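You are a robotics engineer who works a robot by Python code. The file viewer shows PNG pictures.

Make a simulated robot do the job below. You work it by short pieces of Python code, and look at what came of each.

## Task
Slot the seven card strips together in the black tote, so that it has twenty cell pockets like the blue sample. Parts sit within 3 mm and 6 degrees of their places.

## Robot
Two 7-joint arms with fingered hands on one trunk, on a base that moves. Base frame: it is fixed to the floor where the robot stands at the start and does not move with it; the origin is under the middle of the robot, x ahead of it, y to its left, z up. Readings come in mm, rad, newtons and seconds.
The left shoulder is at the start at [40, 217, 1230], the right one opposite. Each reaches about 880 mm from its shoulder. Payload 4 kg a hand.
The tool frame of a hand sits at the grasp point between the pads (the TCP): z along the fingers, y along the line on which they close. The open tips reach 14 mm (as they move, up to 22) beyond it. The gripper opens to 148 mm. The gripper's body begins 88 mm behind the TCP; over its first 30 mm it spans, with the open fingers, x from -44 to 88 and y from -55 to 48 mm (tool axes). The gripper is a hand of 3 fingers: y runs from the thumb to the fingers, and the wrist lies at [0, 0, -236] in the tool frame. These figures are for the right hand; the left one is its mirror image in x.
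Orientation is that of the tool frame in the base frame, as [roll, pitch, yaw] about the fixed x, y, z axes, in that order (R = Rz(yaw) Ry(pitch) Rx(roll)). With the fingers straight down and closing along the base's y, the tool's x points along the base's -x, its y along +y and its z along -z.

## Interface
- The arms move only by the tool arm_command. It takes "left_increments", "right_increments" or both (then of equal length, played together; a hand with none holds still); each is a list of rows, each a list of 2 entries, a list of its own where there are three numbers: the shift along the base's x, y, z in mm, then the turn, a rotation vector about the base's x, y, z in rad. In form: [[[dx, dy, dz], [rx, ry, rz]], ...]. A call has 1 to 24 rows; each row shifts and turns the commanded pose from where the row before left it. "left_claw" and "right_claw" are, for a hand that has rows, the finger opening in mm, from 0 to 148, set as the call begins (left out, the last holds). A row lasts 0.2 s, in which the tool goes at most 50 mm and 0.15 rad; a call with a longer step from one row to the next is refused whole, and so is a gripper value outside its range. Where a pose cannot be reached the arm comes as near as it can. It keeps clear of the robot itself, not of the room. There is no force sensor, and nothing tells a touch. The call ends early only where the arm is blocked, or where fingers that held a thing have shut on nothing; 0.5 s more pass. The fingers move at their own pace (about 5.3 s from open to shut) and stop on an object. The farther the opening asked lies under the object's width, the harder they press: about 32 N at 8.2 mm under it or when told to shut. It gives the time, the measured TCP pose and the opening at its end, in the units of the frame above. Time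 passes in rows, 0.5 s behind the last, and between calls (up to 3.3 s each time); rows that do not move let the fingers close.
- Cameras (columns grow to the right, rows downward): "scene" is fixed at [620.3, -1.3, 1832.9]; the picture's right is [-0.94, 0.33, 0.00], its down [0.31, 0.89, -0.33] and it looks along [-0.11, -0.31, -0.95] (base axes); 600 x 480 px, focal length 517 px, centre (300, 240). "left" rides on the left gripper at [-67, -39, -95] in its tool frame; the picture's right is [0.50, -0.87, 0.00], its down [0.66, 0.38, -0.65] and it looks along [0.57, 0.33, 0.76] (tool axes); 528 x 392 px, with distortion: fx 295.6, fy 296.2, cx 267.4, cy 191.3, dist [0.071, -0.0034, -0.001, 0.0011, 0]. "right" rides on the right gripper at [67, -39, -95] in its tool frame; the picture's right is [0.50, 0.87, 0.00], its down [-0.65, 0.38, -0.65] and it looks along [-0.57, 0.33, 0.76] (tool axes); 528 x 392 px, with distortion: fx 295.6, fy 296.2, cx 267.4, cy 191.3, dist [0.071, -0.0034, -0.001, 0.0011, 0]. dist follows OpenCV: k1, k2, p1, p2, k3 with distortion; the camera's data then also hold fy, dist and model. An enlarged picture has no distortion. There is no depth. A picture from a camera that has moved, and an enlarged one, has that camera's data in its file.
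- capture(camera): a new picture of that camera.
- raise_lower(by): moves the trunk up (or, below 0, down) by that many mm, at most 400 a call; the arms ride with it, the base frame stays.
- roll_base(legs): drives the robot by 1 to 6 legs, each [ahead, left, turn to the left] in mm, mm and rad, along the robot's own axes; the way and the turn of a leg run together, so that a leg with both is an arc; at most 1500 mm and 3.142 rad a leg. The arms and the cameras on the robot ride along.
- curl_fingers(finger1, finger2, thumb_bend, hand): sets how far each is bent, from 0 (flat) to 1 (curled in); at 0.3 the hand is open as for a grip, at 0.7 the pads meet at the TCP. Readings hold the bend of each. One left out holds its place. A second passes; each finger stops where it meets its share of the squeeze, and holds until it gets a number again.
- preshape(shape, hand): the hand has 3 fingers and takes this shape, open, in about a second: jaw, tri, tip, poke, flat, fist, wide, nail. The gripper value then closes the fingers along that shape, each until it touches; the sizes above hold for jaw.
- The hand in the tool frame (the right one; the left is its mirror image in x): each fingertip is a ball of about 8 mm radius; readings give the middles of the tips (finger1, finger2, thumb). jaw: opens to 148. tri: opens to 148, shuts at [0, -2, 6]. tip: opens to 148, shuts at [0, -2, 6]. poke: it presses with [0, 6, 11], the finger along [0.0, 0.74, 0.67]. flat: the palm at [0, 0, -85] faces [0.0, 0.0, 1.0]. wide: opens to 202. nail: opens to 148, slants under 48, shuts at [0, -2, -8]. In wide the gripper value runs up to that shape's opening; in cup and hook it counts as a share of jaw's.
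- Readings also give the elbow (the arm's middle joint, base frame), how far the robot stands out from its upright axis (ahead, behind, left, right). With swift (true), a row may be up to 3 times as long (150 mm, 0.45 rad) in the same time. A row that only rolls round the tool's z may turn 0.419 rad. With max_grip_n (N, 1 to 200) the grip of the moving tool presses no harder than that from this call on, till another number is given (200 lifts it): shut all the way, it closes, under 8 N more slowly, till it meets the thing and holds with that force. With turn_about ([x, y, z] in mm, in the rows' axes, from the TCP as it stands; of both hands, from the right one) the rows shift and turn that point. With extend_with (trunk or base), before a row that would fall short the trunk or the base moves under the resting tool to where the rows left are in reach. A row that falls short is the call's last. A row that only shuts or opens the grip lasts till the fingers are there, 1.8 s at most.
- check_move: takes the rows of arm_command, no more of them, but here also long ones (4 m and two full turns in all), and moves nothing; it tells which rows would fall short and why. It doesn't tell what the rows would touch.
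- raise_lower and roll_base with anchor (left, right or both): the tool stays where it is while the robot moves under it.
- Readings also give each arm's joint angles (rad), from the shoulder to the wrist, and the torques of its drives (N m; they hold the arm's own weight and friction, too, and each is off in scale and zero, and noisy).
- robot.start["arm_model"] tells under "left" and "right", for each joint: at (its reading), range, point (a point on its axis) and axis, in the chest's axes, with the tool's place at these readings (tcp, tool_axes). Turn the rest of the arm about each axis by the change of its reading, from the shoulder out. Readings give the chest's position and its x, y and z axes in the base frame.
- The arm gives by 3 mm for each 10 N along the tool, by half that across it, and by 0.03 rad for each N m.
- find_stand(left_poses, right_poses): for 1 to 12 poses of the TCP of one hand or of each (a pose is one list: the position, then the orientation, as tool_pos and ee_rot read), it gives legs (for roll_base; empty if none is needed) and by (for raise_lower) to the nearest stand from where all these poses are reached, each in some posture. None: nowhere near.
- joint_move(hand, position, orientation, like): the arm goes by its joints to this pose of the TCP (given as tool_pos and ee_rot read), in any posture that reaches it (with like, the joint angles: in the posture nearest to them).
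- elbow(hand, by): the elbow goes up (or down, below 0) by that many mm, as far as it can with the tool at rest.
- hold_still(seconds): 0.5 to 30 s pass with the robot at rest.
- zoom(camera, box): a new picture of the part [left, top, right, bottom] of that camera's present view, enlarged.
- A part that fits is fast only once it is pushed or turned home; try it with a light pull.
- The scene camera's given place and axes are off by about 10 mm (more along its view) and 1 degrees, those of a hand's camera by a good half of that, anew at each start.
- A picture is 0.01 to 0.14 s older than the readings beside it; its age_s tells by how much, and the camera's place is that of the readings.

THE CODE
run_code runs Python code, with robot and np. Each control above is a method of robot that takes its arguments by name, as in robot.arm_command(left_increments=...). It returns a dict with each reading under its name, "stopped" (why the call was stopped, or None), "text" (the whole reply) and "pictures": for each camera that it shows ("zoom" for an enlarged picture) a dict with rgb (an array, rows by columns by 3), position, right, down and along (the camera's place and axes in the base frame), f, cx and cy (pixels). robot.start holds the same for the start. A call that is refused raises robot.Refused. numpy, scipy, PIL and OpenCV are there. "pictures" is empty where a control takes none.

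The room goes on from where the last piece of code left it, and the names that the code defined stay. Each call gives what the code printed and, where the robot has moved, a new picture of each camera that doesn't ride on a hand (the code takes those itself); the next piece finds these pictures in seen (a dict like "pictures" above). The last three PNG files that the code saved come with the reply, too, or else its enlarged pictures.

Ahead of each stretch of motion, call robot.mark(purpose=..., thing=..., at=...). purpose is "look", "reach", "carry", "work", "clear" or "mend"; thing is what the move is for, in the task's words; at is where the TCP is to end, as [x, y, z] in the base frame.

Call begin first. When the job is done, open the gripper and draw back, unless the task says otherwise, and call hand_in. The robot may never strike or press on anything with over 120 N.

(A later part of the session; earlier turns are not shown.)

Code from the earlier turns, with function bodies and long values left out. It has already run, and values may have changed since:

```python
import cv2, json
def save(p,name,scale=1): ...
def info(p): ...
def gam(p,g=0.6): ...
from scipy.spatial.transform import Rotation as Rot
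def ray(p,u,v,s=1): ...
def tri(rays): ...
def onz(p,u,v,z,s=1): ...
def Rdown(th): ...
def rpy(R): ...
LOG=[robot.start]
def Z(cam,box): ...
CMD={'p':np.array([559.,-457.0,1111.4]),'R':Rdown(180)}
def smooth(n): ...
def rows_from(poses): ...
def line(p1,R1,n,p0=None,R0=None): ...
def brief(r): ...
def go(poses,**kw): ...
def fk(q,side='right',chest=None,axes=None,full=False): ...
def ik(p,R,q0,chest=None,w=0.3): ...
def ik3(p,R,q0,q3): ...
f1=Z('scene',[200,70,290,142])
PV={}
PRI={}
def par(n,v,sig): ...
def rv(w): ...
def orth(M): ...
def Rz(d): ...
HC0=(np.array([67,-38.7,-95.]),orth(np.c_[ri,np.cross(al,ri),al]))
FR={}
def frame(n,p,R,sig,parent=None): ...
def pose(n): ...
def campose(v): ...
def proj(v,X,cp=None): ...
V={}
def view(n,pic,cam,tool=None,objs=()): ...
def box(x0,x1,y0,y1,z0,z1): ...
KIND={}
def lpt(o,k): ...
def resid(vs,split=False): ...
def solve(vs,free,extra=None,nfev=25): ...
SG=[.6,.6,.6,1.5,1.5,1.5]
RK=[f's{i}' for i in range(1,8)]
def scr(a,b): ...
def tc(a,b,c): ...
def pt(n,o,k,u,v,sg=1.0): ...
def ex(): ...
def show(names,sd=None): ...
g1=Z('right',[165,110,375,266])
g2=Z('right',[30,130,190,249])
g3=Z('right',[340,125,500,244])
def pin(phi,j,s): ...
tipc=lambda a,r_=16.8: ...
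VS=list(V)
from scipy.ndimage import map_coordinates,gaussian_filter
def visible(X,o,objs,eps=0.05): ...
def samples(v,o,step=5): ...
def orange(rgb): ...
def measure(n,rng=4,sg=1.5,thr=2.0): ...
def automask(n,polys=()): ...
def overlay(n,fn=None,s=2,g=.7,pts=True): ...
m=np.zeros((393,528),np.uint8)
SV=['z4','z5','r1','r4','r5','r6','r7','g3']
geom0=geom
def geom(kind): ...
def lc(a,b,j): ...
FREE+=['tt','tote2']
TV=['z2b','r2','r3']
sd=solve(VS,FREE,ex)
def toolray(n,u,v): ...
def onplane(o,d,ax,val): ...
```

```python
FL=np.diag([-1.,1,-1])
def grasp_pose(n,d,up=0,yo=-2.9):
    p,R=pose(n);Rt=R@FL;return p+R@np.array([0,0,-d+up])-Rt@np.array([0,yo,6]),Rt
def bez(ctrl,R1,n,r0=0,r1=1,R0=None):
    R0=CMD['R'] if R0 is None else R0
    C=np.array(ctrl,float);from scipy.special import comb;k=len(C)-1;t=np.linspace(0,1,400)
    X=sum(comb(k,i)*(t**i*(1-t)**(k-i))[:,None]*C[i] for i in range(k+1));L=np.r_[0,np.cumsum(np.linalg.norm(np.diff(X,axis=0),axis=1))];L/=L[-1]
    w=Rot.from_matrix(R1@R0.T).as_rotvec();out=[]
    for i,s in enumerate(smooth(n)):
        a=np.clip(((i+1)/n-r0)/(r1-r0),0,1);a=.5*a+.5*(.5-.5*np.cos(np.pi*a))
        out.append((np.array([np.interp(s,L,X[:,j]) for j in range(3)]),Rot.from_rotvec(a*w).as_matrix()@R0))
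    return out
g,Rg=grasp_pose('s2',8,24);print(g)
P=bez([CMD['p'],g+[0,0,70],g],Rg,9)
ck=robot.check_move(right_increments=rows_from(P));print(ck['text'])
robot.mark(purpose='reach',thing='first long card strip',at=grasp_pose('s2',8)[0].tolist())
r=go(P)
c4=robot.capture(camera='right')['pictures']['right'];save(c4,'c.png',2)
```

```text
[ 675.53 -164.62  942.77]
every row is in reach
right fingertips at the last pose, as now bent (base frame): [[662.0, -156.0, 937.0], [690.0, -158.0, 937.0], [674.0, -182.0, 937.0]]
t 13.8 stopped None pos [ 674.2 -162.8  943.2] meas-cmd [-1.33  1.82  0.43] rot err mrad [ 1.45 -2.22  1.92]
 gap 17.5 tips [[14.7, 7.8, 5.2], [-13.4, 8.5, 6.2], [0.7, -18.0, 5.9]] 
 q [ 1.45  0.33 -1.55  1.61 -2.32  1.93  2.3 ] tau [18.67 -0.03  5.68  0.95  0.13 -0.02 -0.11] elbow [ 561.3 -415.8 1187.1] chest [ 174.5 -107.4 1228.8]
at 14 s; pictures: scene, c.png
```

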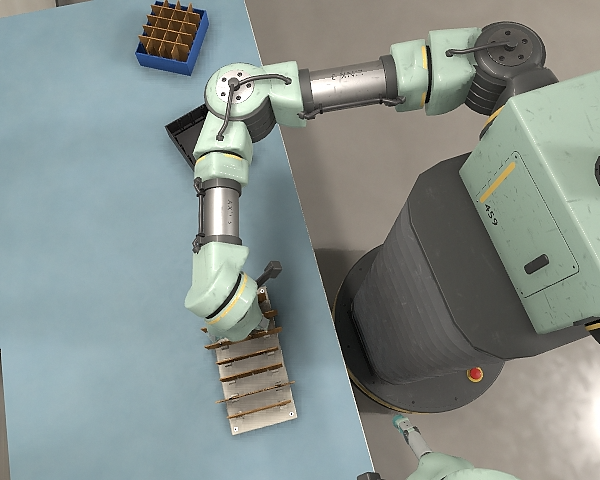

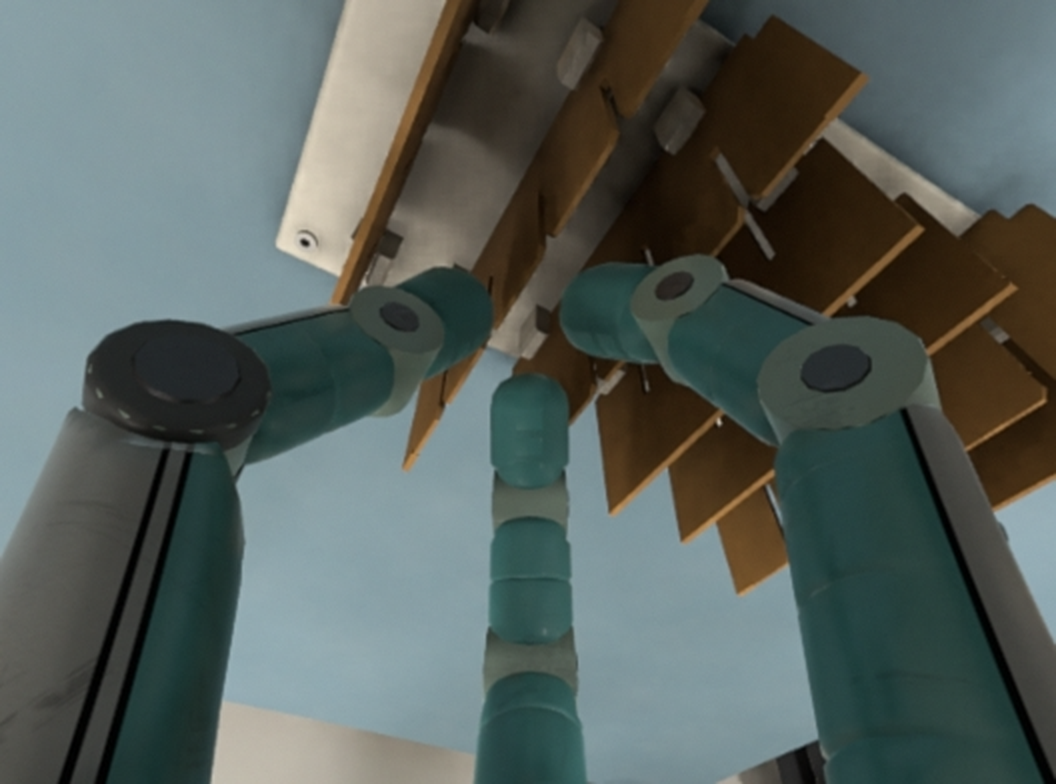

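```python
NT=[2]
# finger silhouette polygons in the unzoomed hand picture (2x coords), open 18 mm / closed
FPOLY=[[(0,560),(70,405),(82,360),(110,325),(170,315),(225,325),(345,298),(365,282),(400,280),(435,262),(470,268),(497,300),(492,340),(430,382),(405,415),(250,468),(250,784),(0,784)],
[(487,400),(505,372),(550,370),(572,400),(590,784),(470,784)],
[(557,300),(575,268),(610,259),(665,260),(700,250),(728,275),(830,315),(880,315),(928,350),(945,410),(1056,640),(1056,784),(800,784),(770,450),(655,367),(580,358),(560,335)]]
def fmask(p,shift=0):
    m=np.zeros(p['rgb'].shape[:2],np.uint8);K=np.array([[295.6,0,267.4],[0,296.2,191.3],[0,0,1]])
    for poly,dv in zip(FPOLY,[(4.2,1.8),(0,-3.5),(-4.6,1.8)]):
        for sh in {0,shift}:
            q=cv2.undistortPoints(((np.array(poly,float)+sh*np.array(dv))/2)[:,None],K,np.array([.071,-.0034,-.001,.0011,0]))[:,0]*p['f']+[p['cx'],p['cy']]
            cv2.fillPoly(m,[q.astype(np.int32)],1)
    return m
def station(boxes,objs,shift=0,occ=()):
    NT[0]+=1;t=f't{NT[0]}';r=LOG[-1];names=[]
    for i,b in enumerate(boxes):
        p=Z('right',b);n=f'{t}h{i}';view(n,p,'hand',t,objs);V[n]['mask']=fmask(p,shift);V[n]['occ']=list(occ);names.append(n)
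    Rc=orth(np.c_[p['right'],p['down'],p['along']])@HC0[1].T;pc=p['position']-Rc@HC0[0]
    Rm=Rot.from_euler('xyz',r['right_ee_rot']).as_matrix()
    frame(t,(2*CMD['p']+np.array(r['right_tool_pos'])+pc)/4,orth(2*CMD['R']+Rm+Rc),SG);r['frame']=t
    return t,names
def fit(names,free,rngs=(10,6,3,2),thr=1.2,extra=None,pr=True):
    for rng in rngs:
        for n in names:measure(n,rng,thr=thr)
        sd=solve(names,free,extra)
    if pr:print({n:(len(x),float(np.median(abs(x)).round(2)) if len(x) else 0) for n,x in resid(names,True).items()})
    return sd
def rel(a,b):
    p,R=pose(a);q,S=pose(b);return R.T@(q-p),R.T@S
def vscmd(t):
    p,R=pose(t);print(t,'fit-cmd',p-CMD['p'],1000*Rot.from_matrix(R@CMD['R'].T).as_rotvec())
t,nm=station([[150,0,350,148],[330,0,528,147],[190,160,400,316]],RK)
sd=fit(nm,[t]);show([t],sd);vscmd(t)
VS+=nm;FREE+=[t];sd=solve(VS,FREE,ex);show(['scene','hand','strip','T',t]+RK,sd);vscmd(t)
p,R=rel(t,'s2');print('strip in tool',p,1000*Rot.from_matrix(R@FL).as_rotvec())
for n,f in zip(nm,'abc'):overlay(n,f+'.png')
```

```text
{'t3h0': (529, 0.25), 't3h1': (333, 0.29), 't3h2': (405, 0.17)}
t3 [ 675.41 -164.29  943.4 ] [-178.28    0.1   175.31] d [ 0.27  0.21  0.33 -0.35 -1.06  1.07] sd [0.04 0.02 0.04 0.5  0.61 0.28]
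t3 fit-cmd [-0.12  0.32  0.63] [ 0.02 -1.84  1.69]
scene [14.4   8.95  7.17 19.36  7.11  4.77] sd [0.87 0.81 0.95 0.9  0.76 1.7 ]
hand [-0.77  2.73  0.93 -0.47  6.04 10.81] sd [0.22 0.2  0.53 0.95 0.89 1.75]
strip [138.93 110.91  61.     2.05  27.99   5.98   7.76   2.8   31.52   2.  ] sd [0.12 0.1  0.13 0.02 0.02 0.11 0.15 0.03 0.18 1.  ]
T [ 628.08 -551.16  851.66] [ 0.   -0.   15.69] d [ 11.08   8.84 -28.34   0.01  -0.    12.05] sd [0.57 0.44 0.66 0.1  0.1  1.72]
t3 [ 675.37 -164.32  943.33] [-178.31    0.07  175.3 ] d [ 0.23  0.18  0.26  0.15 -0.59  0.83] sd [0.4  0.37 0.33 0.91 0.94 0.79]
s1 [ 672.26 -203.69  920.71] [ 1.7   0.02 -4.77] d [ 15.26  14.31 -19.29  29.61  -1.94  -9.98] sd [0.39 0.4  0.61 1.04 0.83 1.78]
s2 [ 675.26 -168.13  920.73] [-1.64  0.   -4.78] d [ 15.66  15.87 -19.27 -28.56   2.27 -10.21] sd [0.41 0.41 0.61 1.1  0.78 1.75]
s3 [ 677.93 -136.24  920.74] [-1.65 -0.   -4.78] d [ 15.73  16.76 -19.26 -28.79   2.2  -10.2 ] sd [0.44 0.42 0.61 1.16 0.72 1.77]
s4 [ 680.59 -104.19  920.69] [-1.94 -0.   -4.79] d [ 15.79  17.81 -19.31 -33.84   2.64 -10.35] sd [0.48 0.43 0.62 1.37 0.74 1.81]
s5 [682.93 -76.13 920.68] [ 1.64  0.01 -4.78] d [ 15.53  18.87 -19.32  28.63  -2.05 -10.17] sd [0.52 0.45 0.62 1.57 0.78 1.85]
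s6 [685.98 -40.53 920.66] [-1.71 -0.   -4.78] d [ 15.98  20.47 -19.34 -29.74   2.27 -10.12] sd [0.56 0.47 0.62 1.37 0.79 1.82]
s7 [688.33 -12.34 920.67] [ 1.76 -0.01 -4.77] d [ 15.73  21.66 -19.33  30.54  -2.58 -10.  ] sd [0.61 0.48 0.63 1.54 0.9  1.9 ]
t3 fit-cmd [-0.16  0.3   0.56] [ 0.53 -1.36  1.45]
strip in tool [-0.18 -3.14 22.71] [-0.93  1.29  1.4 ]
at 14 s; pictures: a.png, b.png, c.png
```

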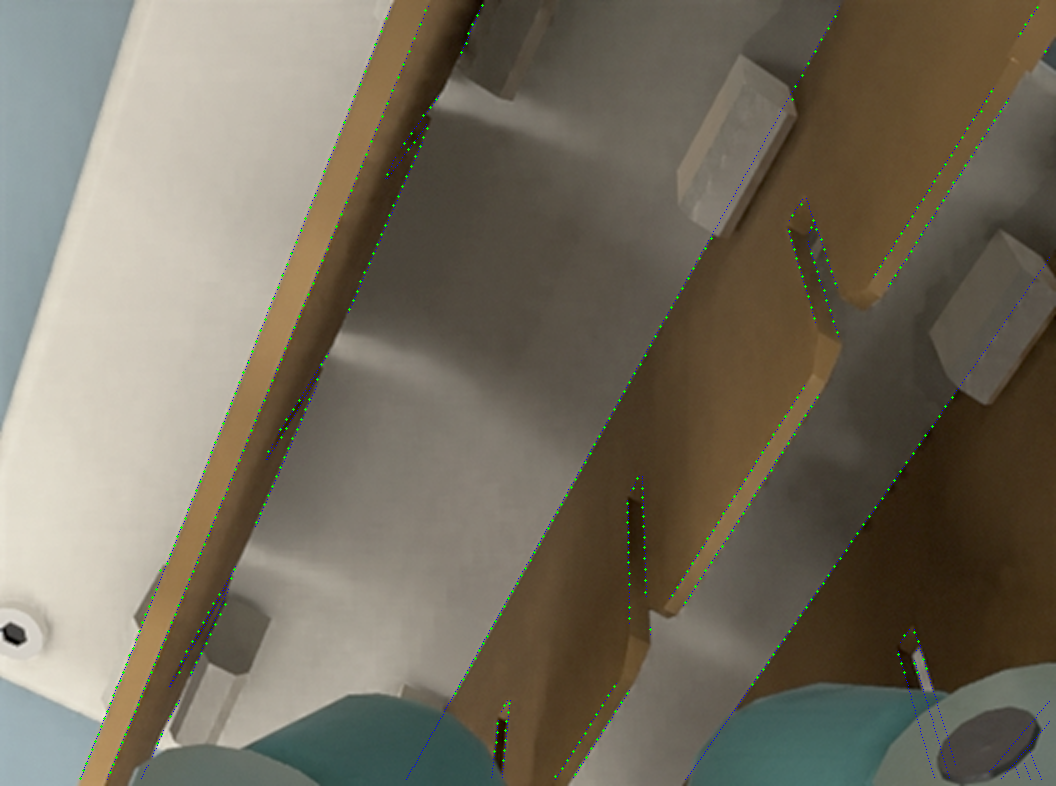

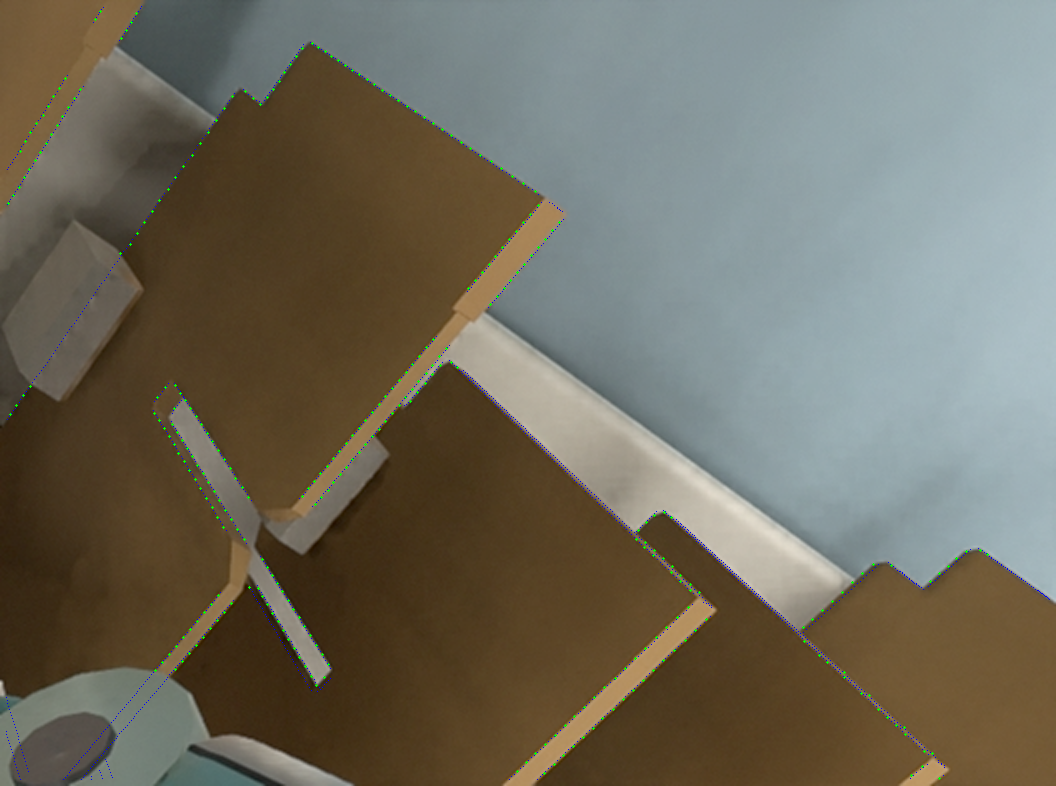

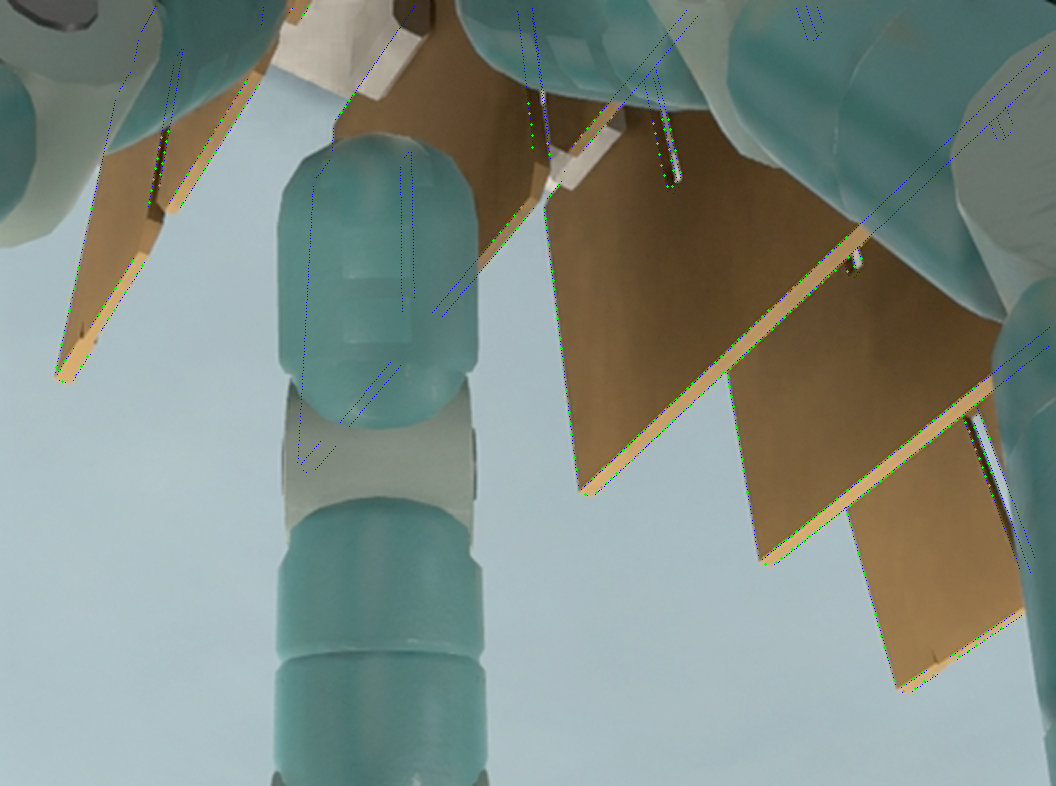

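```python
g,Rg=grasp_pose('s2',8.3);g+=[0.1,-0.2,0]
r=go(line(g,Rg,5))
def still(n):return [(CMD['p'].copy(),CMD['R'].copy())]*n
r=go(still(2),right_claw=0,max_grip_n=14)
c5=robot.capture(camera='right')['pictures']['right'];save(c5,'c.png',2)
```

```text
t 15.2 stopped None pos [ 675.2 -164.1  917.9] meas-cmd [-0.4   1.4  -0.44] rot err mrad [-1.94  0.13  1.92]
 gap 17.5 tips [[14.7, 7.8, 5.2], [-13.4, 8.5, 6.2], [0.7, -18.0, 5.9]] 
 q [ 1.41  0.33 -1.56  1.6  -2.35  1.9   2.31] tau [18.18 -0.85  5.76  0.95  0.01 -0.04 -0.04] elbow [ 559.  -418.6 1171.7] chest [ 174.4 -107.5 1228.8]
t 16.6 stopped None pos [ 675.3 -164.2  917.9] meas-cmd [-0.3   1.3  -0.44] rot err mrad [ 0.06 -0.03  1.92]
 gap 2.3 tips [[6.4, 3.6, 4.6], [-5.3, 4.1, 6.2], [-0.2, -7.9, 5.3]] 
 q [ 1.41  0.33 -1.56  1.6  -2.35  1.9   2.31] tau [18.98 -0.74  5.83  1.57  0.11  0.02 -0.05] elbow [ 559.  -418.6 1171.7] chest [ 174.4 -107.5 1228.8]
at 17 s; pictures: scene, c.png
```

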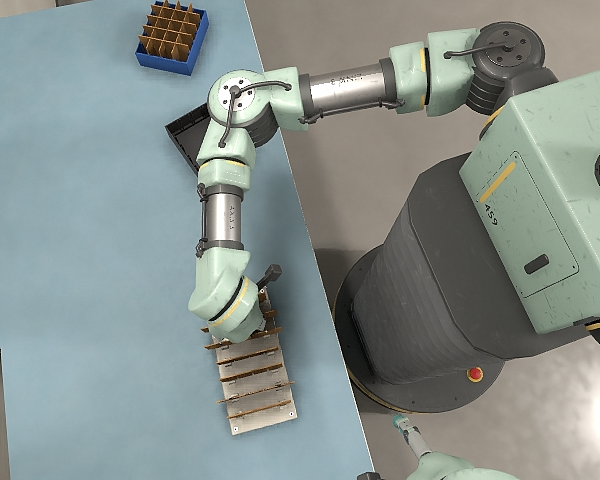

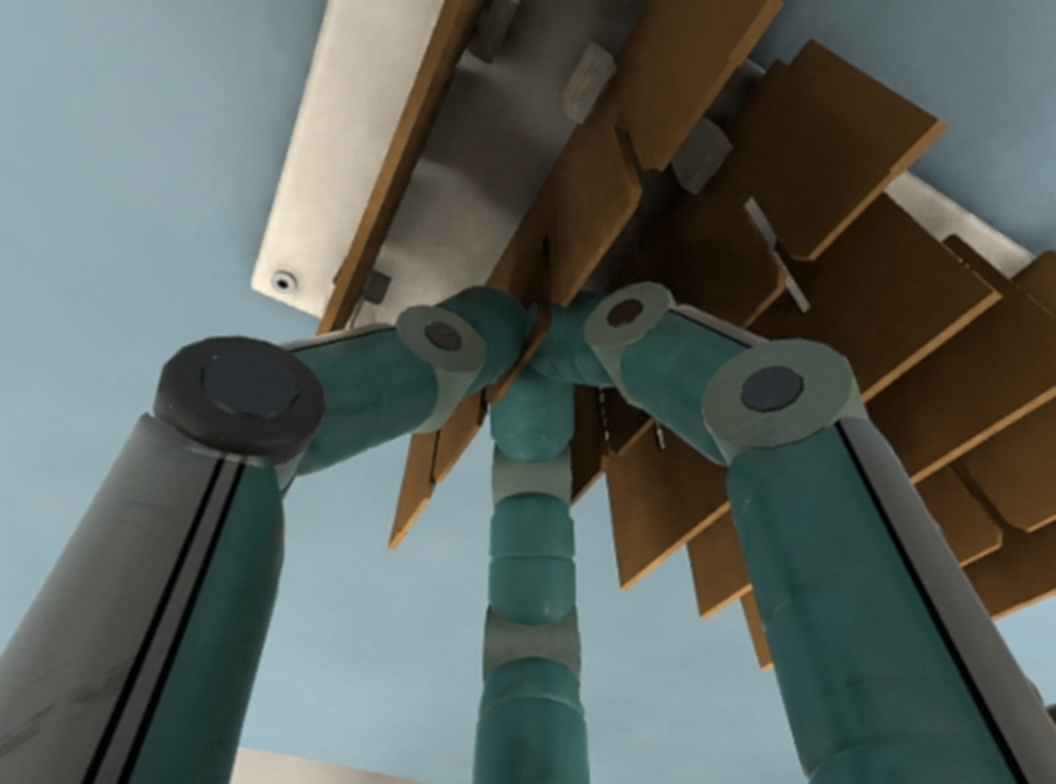

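```python
FP_OPEN=FPOLY
FP_SHUT=[[(0,700),(140,415),(155,365),(180,338),(240,331),(280,338),(390,318),(410,302),(440,302),(470,282),(505,286),(534,310),(520,365),(470,400),(445,432),(300,478),(288,500),(288,570),(225,784),(0,784)],
[(487,410),(500,402),(540,345),(578,380),(590,784),(470,784)],
[(535,345),(555,302),(590,288),(650,277),(675,300),(770,333),(820,338),(855,375),(865,420),(1056,745),(1056,784),(785,784),(722,490),(720,465),(610,392),(570,385)]]
def fmask(p,shut=0):
    m=np.zeros(p['rgb'].shape[:2],np.uint8);K=np.array([[295.6,0,267.4],[0,296.2,191.3],[0,0,1]])
    for poly in (FP_OPEN if shut==0 else FP_SHUT if shut==1 else FP_OPEN+FP_SHUT):
        q=cv2.undistortPoints((np.array(poly,float)/2)[:,None],K,np.array([.071,-.0034,-.001,.0011,0]))[:,0]*p['f']+[p['cx'],p['cy']]
        cv2.fillPoly(m,[q.astype(np.int32)],1)
    return m
def inhand(t,h):
    p,R=rel(t,h);print(h,'in tool',p,1000*Rot.from_matrix(R@FL).as_rotvec())
RACK=[n for n in RK if n!='s2']
t,nm=station([[180,0,400,163],[330,0,528,147],[170,160,390,323]],RACK+['h'],1)
frame('h',*pose('s2'),[3,3,3,100,30,30]);KIND['h']='L'
sd=fit(nm,[t,'h'],(14,8,4,2));vscmd(t);show(['h'],sd);inhand(t,'h')
overlay(nm[0],'a.png');overlay(nm[2],'b.png')
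save(gam(Z('right',[215,130,315,204])),'c.png',2)
```

```text
{'t4h0': (483, 0.13), 't4h1': (311, 0.19), 't4h2': (318, 0.11)}
t4 fit-cmd [-0.17 -0.21 -0.16] [-0.48 -0.68  1.05]
h [ 675.44 -168.04  918.99] [-1.11 -0.22 -4.86] d [ 0.17  0.08 -1.73  8.93 -4.69 -1.32] sd [0.12 0.11 0.37 1.55 4.05 1.37]
h in tool [-0.2  -2.34 -0.74] [-9.7  -3.15  2.47]
at 17 s; pictures: a.png, b.png, c.png
```

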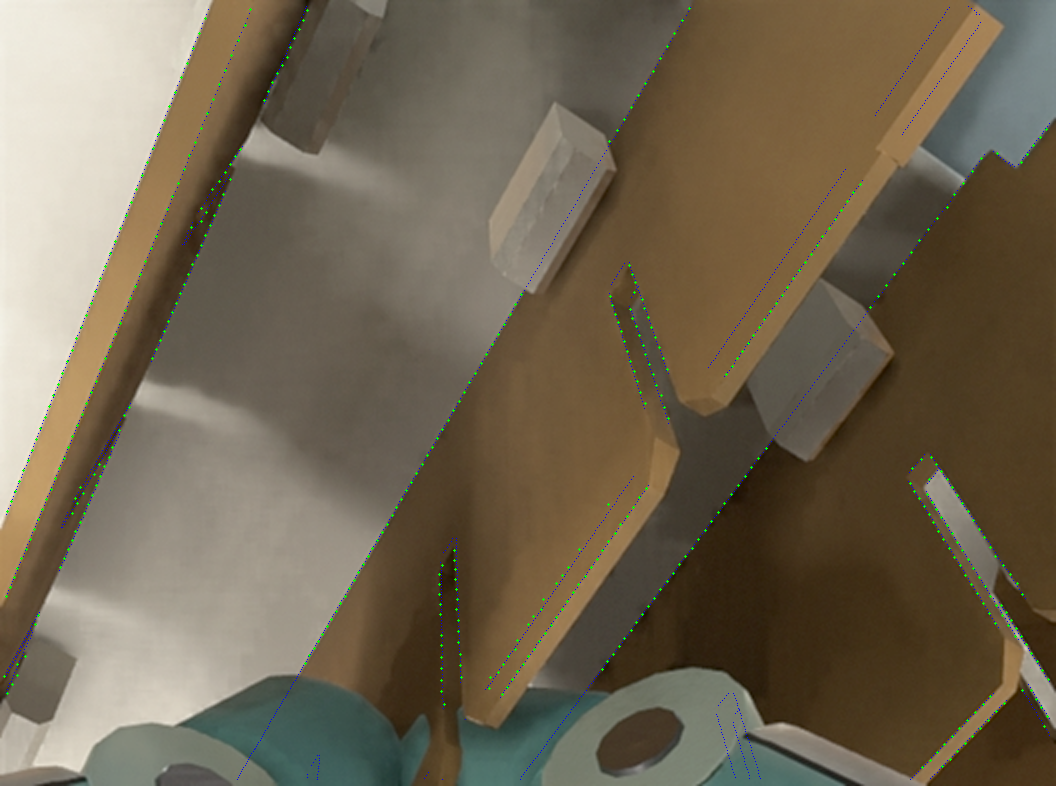

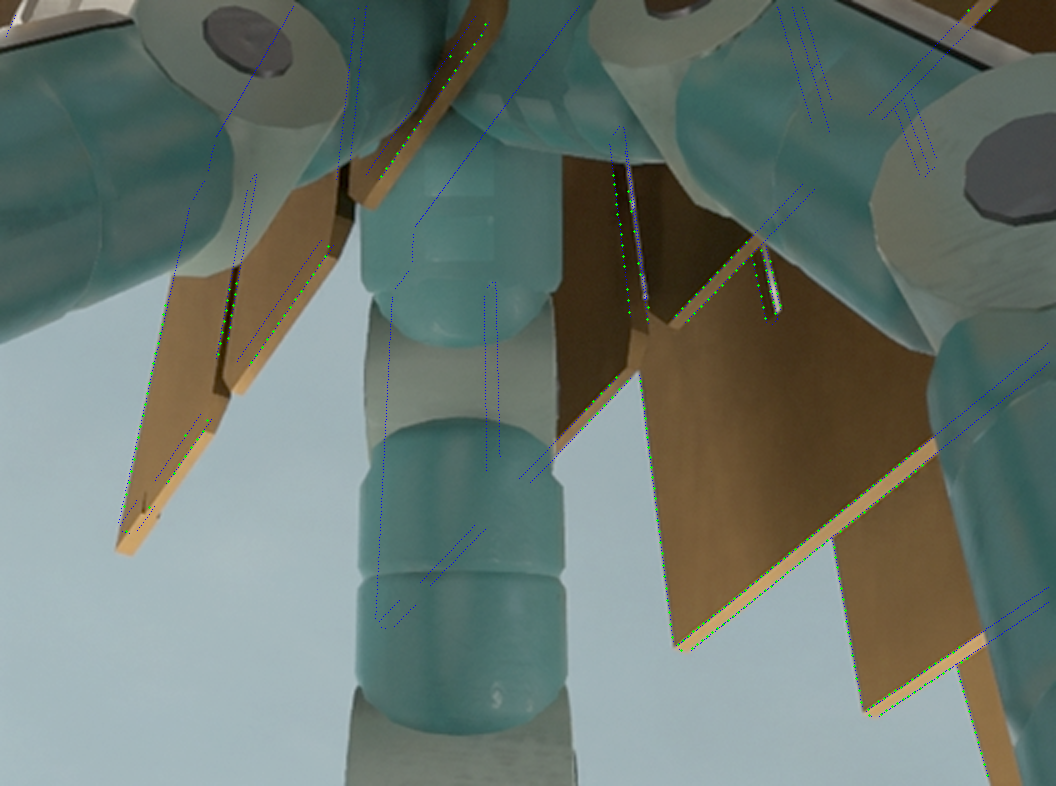

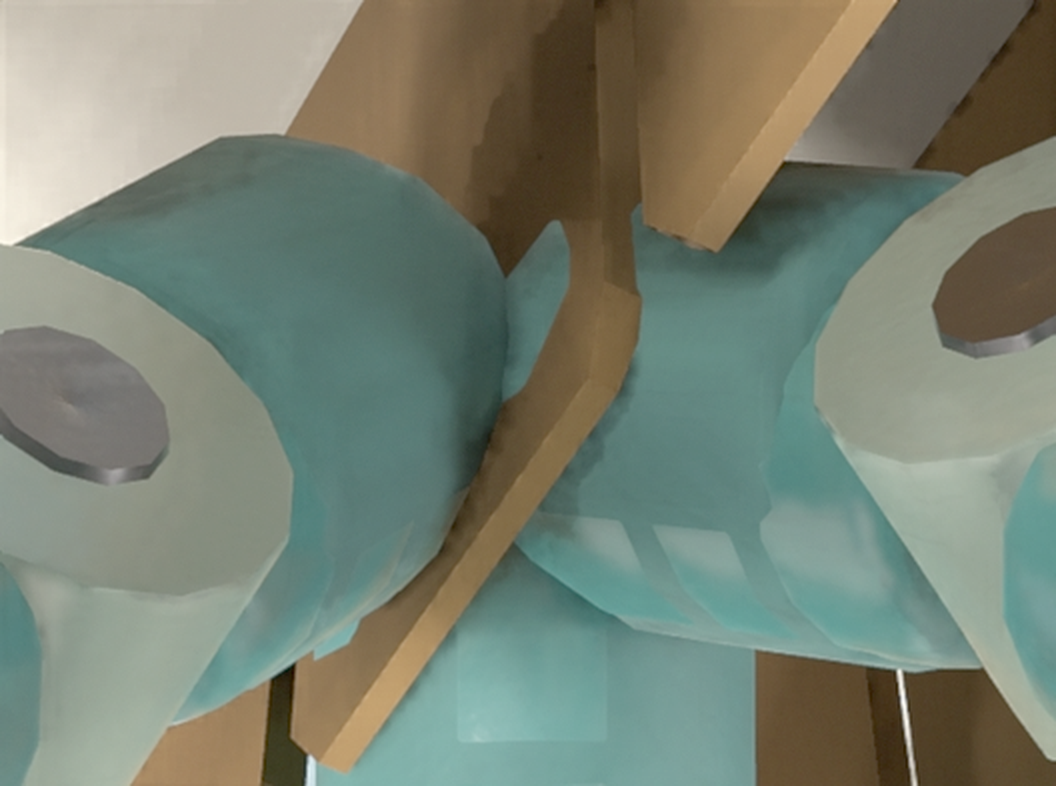

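```python
def samples3(v,o,step=6):
    I,U,D=samples(v,o,step)
    if v.get('mask') is not None and len(I):
        k=v['mask'][U[:,1].astype(int),U[:,0].astype(int)]==0;I,U,D=I[k],U[k],D[k]
    p,R=pose(o);E=(geom(KIND[o])[0]@R.T+p)[I];c,S=campose(v);pc=v['pic']
    d=np.c_[(U-[pc['cx'],pc['cy']])/pc['f'],np.ones(len(U))]@S.T;e=E[:,1]-E[:,0];n=np.cross(np.cross(d,e),d)
    t=((c-E[:,0])*n).sum(1)/(e*n).sum(1);return E[:,0]+t[:,None]*e,np.c_[-D[:,1],D[:,0]]
def setpose(n,p,R):
    pa_,p0,R0=FR[n]
    if pa_ is not None:
        q,S=pose(pa_);p,R=S.T@(p-q),S.T@R
    PV[n]=np.r_[p-p0,1000*Rot.from_matrix(R@R0.T).as_rotvec()]
def search(names,objs,fr,sig,inv=False,N=500,it=22,seed=0):
    # moves objs rigidly about frame fr (inv: moves the camera's frame the other way)
    rs=np.random.default_rng(seed);dat=[];p0,R0=pose(fr)
    for n in names:
        v=V[n];S=[samples3(v,o) for o in objs if o in v['objs']];X=np.vstack([s[0] for s in S]);Nn=np.vstack([s[1] for s in S])
        if not len(X):continue
        if len(X)>350:k=rs.choice(len(X),350,replace=False);X,Nn=X[k],Nn[k]
        im=255*(v['pic']['rgb']/255.)**.6;T=[]
        for bl in(3.,1.5):
            gx=gaussian_filter(im,(bl,bl,0),order=(0,1,0))*bl*2.5;gy=gaussian_filter(im,(bl,bl,0),order=(1,0,0))*bl*2.5
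            T.append(np.stack([(gx*gx).sum(2),2*(gx*gy).sum(2),(gy*gy).sum(2)],-1))
        dat.append((v,campose(v),(X-p0)@R0,np.c_[Nn[:,0]**2,Nn[:,0]*Nn[:,1],Nn[:,1]**2],T))
    def score(D,l):
        Rm=R0@Rot.from_rotvec(D[:,3:]*1e-3).as_matrix();pp=p0+D[:,:3]@R0.T;s=0;c=0
        for v,cp,X,Q,T in dat:
            U=proj(v,np.einsum('nij,kj->nki',Rm,X)+pp[:,None],cp);h,w=T[l].shape[:2]
            g=np.sqrt(np.abs((T[l][np.clip(U[...,1],0,h-1).astype(int),np.clip(U[...,0],0,w-1).astype(int)]*Q).sum(-1)));s=s+(g/(g+40)).sum(1);c+=len(X)
        return s/c
    sig=np.array(sig,float);D=rs.normal(size=(N*6,6))*sig;D[0]=0
    for i in range(it):
        s=score(D,int(i>it*.6));E=D[np.argsort(-s)[:40]];best=s.max()
        a=rs.integers(40,size=(3,N));D=np.vstack([E,E[a[0]]+rs.uniform(.2,.9,(N,1))*(E[a[1]]-E[a[2]])+rs.normal(size=(N,6))*sig*.25*.85**i])
    d=E[0];Rd=rv(d[3:])
    if inv:setpose(fr,p0-R0@Rd.T@d[:3],R0@Rd.T)
    else:setpose(fr,p0+R0@d[:3],R0@Rd)
    print('search',fr,d,round(best,3))
PV['h'][:]=0
search(nm,['h'],'h',[.7,1,.7,20,8,15])
sd=fit(nm,[t,'h'],(3,2));vscmd(t);show(['h'],sd);inhand(t,'h')
overlay(nm[0],'a.png');overlay(nm[2],'b.png')
```

```text
search h [ 0.06  0.25  1.47 -3.17  0.75  0.65] 0.513
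{'t4h0': (552, 0.14), 't4h1': (371, 0.2), 't4h2': (367, 0.1)}
t4 fit-cmd [-0.17 -0.21 -0.16] [-0.47 -0.69  1.04]
h [ 675.34 -167.86  922.21] [-1.82  0.   -4.77] d [ 0.08  0.27  1.48 -3.18  0.33  0.19] sd [0.08 0.08 0.24 1.26 2.96 1.05]
h in tool [-0.09 -2.26 -3.96] [2.78 0.81 0.83]
at 17 s; pictures: a.png, b.png
```

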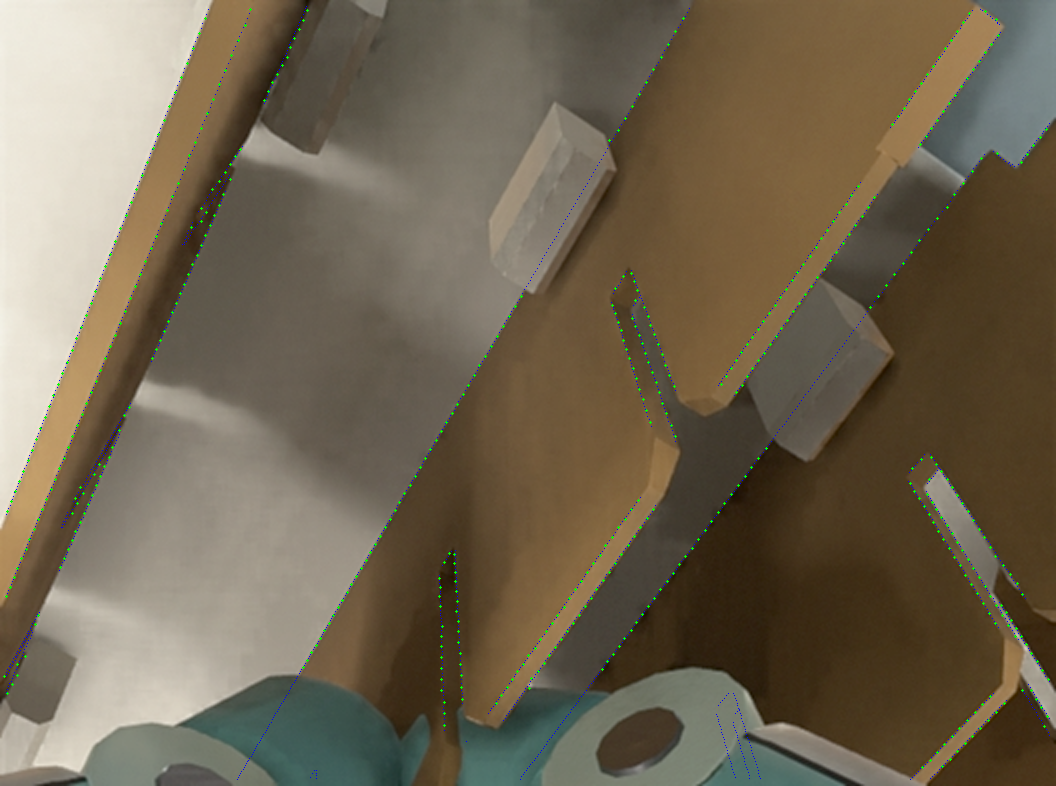

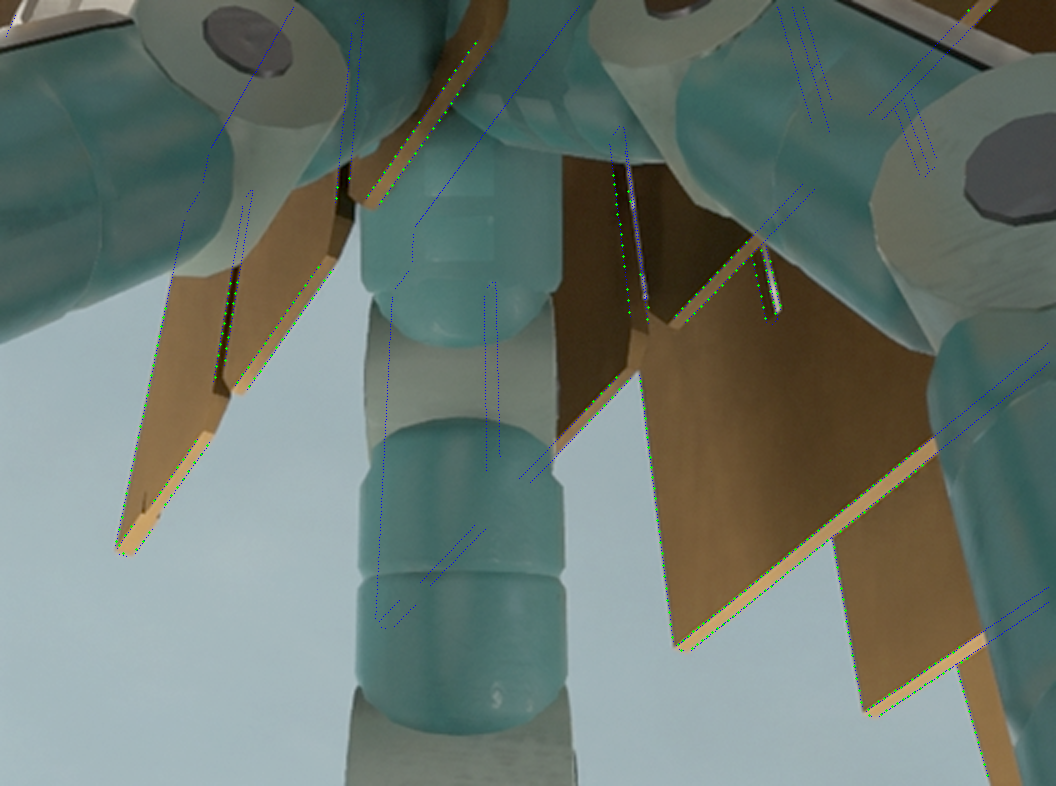

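```python
HP=rel(t,'h')
def ss(x,a,b,lin=0):
    u=np.clip((x-a)/(b-a),0,1);return lin*u+(1-lin)*(.5-.5*np.cos(np.pi*u))
def trap(x,a,b,r=2.):
    u=np.clip(x-a,0,b-a);T=b-a;v=1/(T-r)
    return np.where(u<r,.5*v*u*u/r,np.where(u>T-r,1-.5*v*(T-u)**2/r,v*(u-r/2)))
def transfer(p1,R1,up,n=24,lift=(0,6),lat=(4,21),rot=(5,21),down=(12,24),dvec=None):
    p0,R0=CMD['p'],CMD['R'];up=np.array(up,float);w=Rot.from_matrix(R1@R0.T).as_rotvec()
    dz=p1[2]-p0[2]-up[2];dn=np.array([0,0,dz]) if dvec is None else np.array(dvec)*dz/dvec[2];la=p1-p0-up-dn
    return [(p0+up*ss(i,*lift)+la*ss(i,*lat)+dn*ss(i,*down),Rot.from_rotvec(w*float(trap(i,*rot))).as_matrix()@R0) for i in range(1,n+1)]
def place_pose(kind,k,h,T='T'):
    # strip pose in groove k with its bottom edge h above the table
    p,R=pose(T);H=PV['strip'][2]
    return (p+R@np.array([(k-1)*28.,0,h+H]),R@Rz(90)) if kind=='L' else (p+R@np.array([0,(k-1.5)*28.,h+H]),R)
def tool_for(sp,hp):
    Rt=sp[1]@hp[1].T;return sp[0]-Rt@hp[0],Rt
def mindist(X,objs):
    m=1e9
    for n in objs:
        p,R=pose(n);B=geom(KIND[n])[1];a=((X-p)@R)[:,None];m=min(m,np.linalg.norm(np.maximum(0,np.maximum(B[None,:,0]-a,a-B[None,:,1])),axis=2).min())
    return m
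def clear_held(P,hp,kind,objs):
    L=69.5 if kind=='L' else 55.5;X=np.array([[x,0,z] for x in np.linspace(-L,L,57) for z in(-61,-40,-20,0)])@hp[1].T+hp[0]
    return np.round([mindist(X@R.T+p,objs) for p,R in P])
g,Rg=tool_for(place_pose('L',0,44+6),HP);print(g)
P=transfer(g,Rg,-CMD['R'][:,2]*82)
print(clear_held(P,HP,'L',RACK+['T']))
ck=robot.check_move(right_increments=rows_from(P));print(ck['text'])
if 'every row' in ck['text'] and clear_held(P,HP,'L',RACK).min()>10:
    robot.mark(purpose='carry',thing='first long card strip',at=tool_for(place_pose('L',0,3),HP)[0].tolist())
    r=go(P)
    c6=robot.capture(camera='right')['pictures']['right'];save(gam(c6),'c.png',2)
    sz=Z('scene',[155,95,265,190]);save(gam(sz),'a.png',2)
```

```text
[ 598.96 -559.44  958.7 ]
[31. 31. 31. 31. 36. 30. 23. 22. 26. 43. 67. 94. 68. 46. 42. 37. 32. 27. 21. 16. 12.  9.  7.  6.]
every row is in reach
right fingertips at the last pose, as now bent (base frame): [[596.0, -566.0, 954.0], [593.0, -555.0, 954.0], [606.0, -557.0, 954.0]]
t 22.6 stopped None pos [ 598.  -559.8  959.1] meas-cmd [-0.96 -0.36  0.4 ] rot err mrad [ 1.88  1.38 -0.88]
 gap 2.4 tips [[6.4, 3.6, 4.6], [-5.3, 4.1, 6.2], [-0.2, -7.9, 5.3]] 
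 q [ 1.78  1.27 -1.94  1.8  -2.05  1.67 -0.27] tau [11.11 -3.44  5.56  0.04  0.14 -0.06 -0.09] elbow [ 341.2 -666.8 1244.9] chest [ 174.1 -110.9 1227.7]
at 23 s; pictures: scene, c.png, a.png
```

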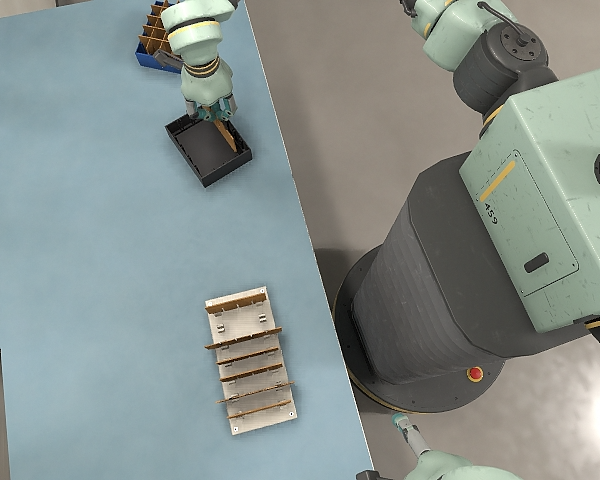

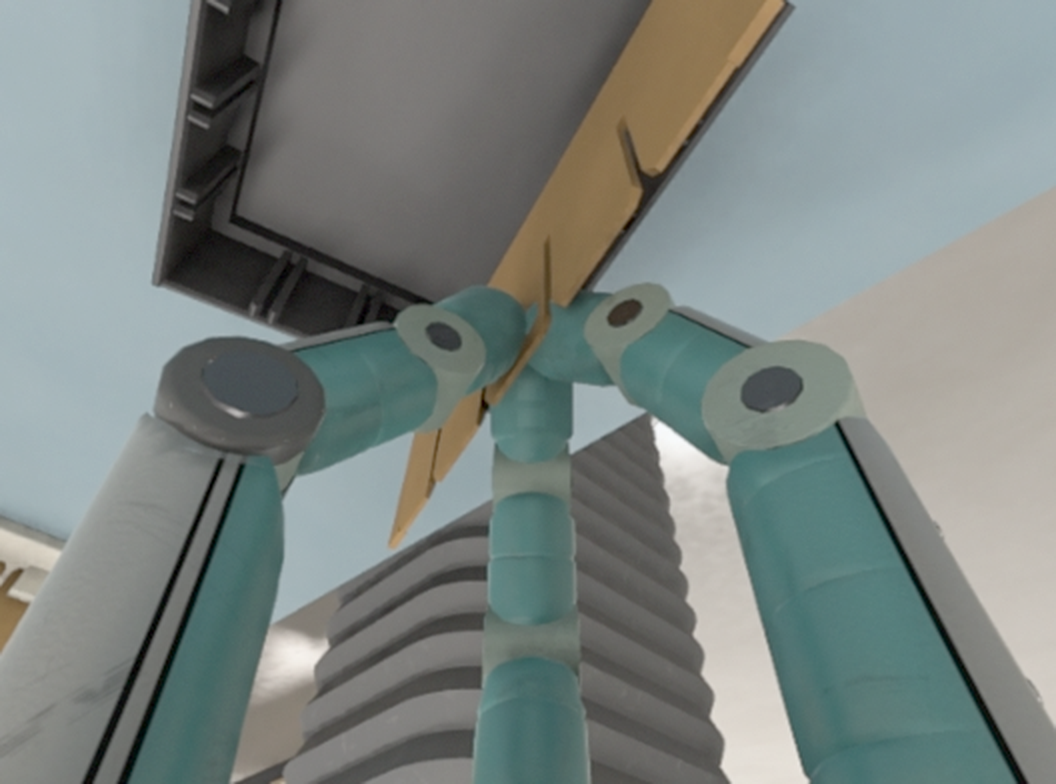

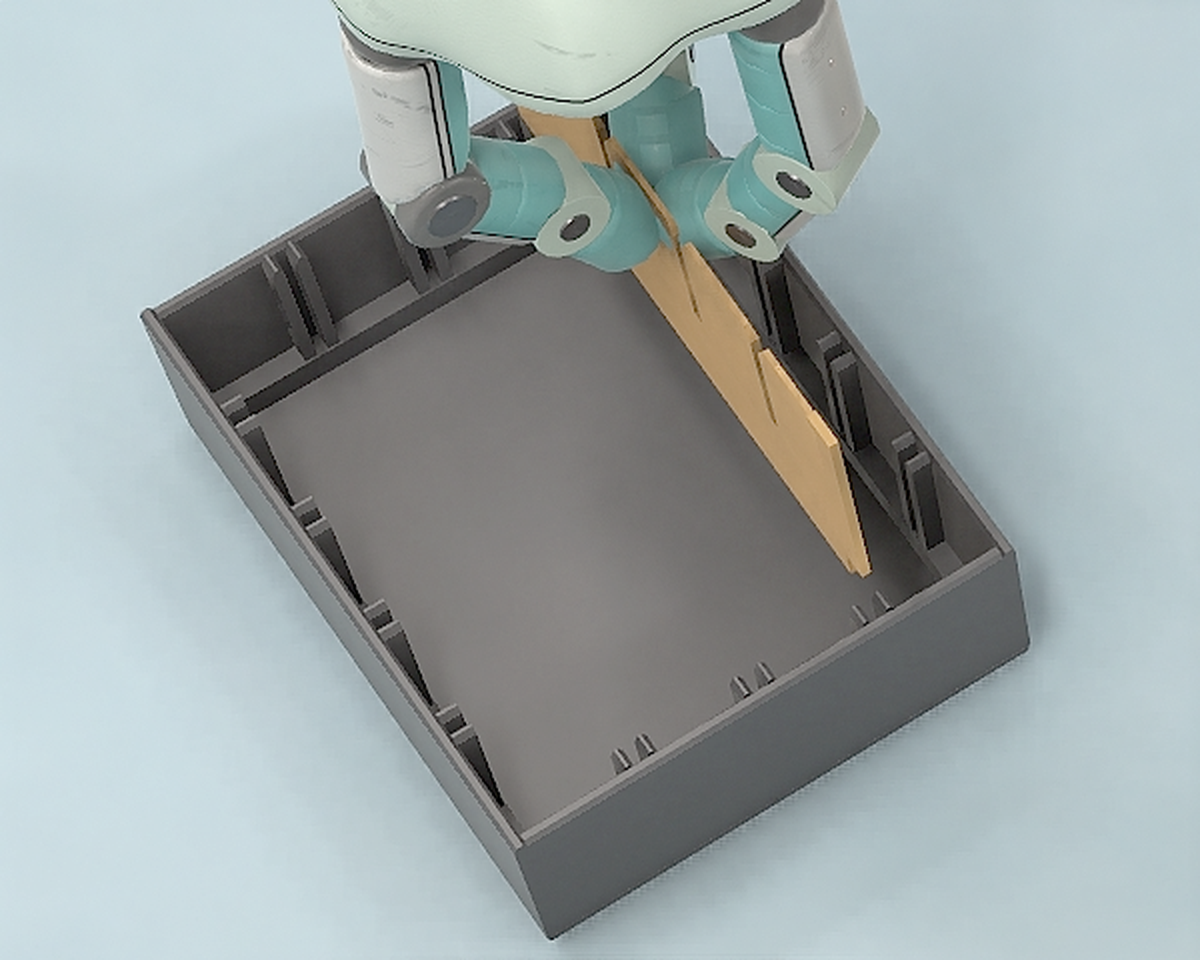

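```python
def handmask(n,t):
    v=V[n];p,R=pose(t);m=np.zeros(v['pic']['rgb'].shape[:2],np.uint8);cp=campose(v);caps=[([0,0,-128],[0,0,-140],52),([0,0,-140],[0,0,-260],48)]
    for a in(30,150,270):
        e=np.array([np.cos(np.radians(a)),np.sin(np.radians(a)),0]);r0=(LOG[-1]['right_finger_gap']+14)/2
        J=[r0*e+[0,0,5.5],(r0+(13 if a==270 else 18))*e+[0,0,-13 if a==270 else -8],(r0*.7+36)*e+[0,0,-39],38*e+[0,0,-90]]
        caps+=[(J[0],J[1],9.5),(J[1],J[2],12.5),(J[2],J[3],14)]
    caps+=[([67,-39,-100],[40,-23,-130],18)]
    for a,b,rad in caps:
        for s in np.linspace(0,1,12):
            X=p+R@(np.array(a)*(1-s)+np.array(b)*s);u=proj(v,X,cp);cv2.circle(m,(int(u[0]),int(u[1])),int(rad*v['pic']['f']/((X-cp[0])@cp[1][:,2])),1,-1)
    v['mask']=m
def sceneview(t,box,objs,occ=(),tag='s'):
    n=t+tag;view(n,Z('scene',box),'scene',objs=objs);V[n]['occ']=list(occ);handmask(n,t);return n
def intote(h,kind,k,T='T'):
    q,S=place_pose(kind,k,0,T);q=q-[0,0,PV['strip'][2]];p,R=pose(h);L=PV['strip'][0 if kind=='L' else 1]/2;H=PV['strip'][2]
    C=(np.array([[-L,0,-H],[L,0,-H],[-L,0,0],[L,0,0]])@R.T+p-q)@S-np.array([[-L,0,0],[L,0,0]]*2)
    print(h,'vs groove (along,across,height): bottom',C[0],C[1],'top',C[2],C[3]);return C
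t,nm=station([[60,0,290,171],[200,0,410,156],[170,150,350,284]],['T','h'],1)
frame('h',*HP,[1,1,1,20,20,20],t)
nm.append(sceneview(t,[160,105,260,190],['T','h']))
search(nm[:2],['T'],t,[1,1,1,3,3,3],inv=True)
sd=fit(nm,[t,'h'],(4,3,2));vscmd(t);inhand(t,'h');intote('h','L',0)
overlay(nm[0],'a.png',g=.5);overlay(nm[1],'b.png',g=.5);overlay(nm[3],'c.png',g=.5)
```

```text
search t5 [-0.84 -0.22 -0.45 -4.78  5.09 -8.09] 0.577
{'t5h0': (847, 0.12), 't5h1': (343, 0.09), 't5h2': (187, 0.16), 't5s': (1009, 0.08)}
t5 fit-cmd [ 0.29 -0.76  0.68] [ 1.86  0.36 -6.45]
h in tool [-0.1  -2.39 -3.95] [-14.28   2.67   0.76]
h vs groove (along,across,height): bottom [-0.81  1.27 50.68] [-0.82  0.39 50.68] top [ -0.82   0.24 111.67] [ -0.83  -0.64 111.67]
at 23 s; pictures: a.png, b.png, c.png
```

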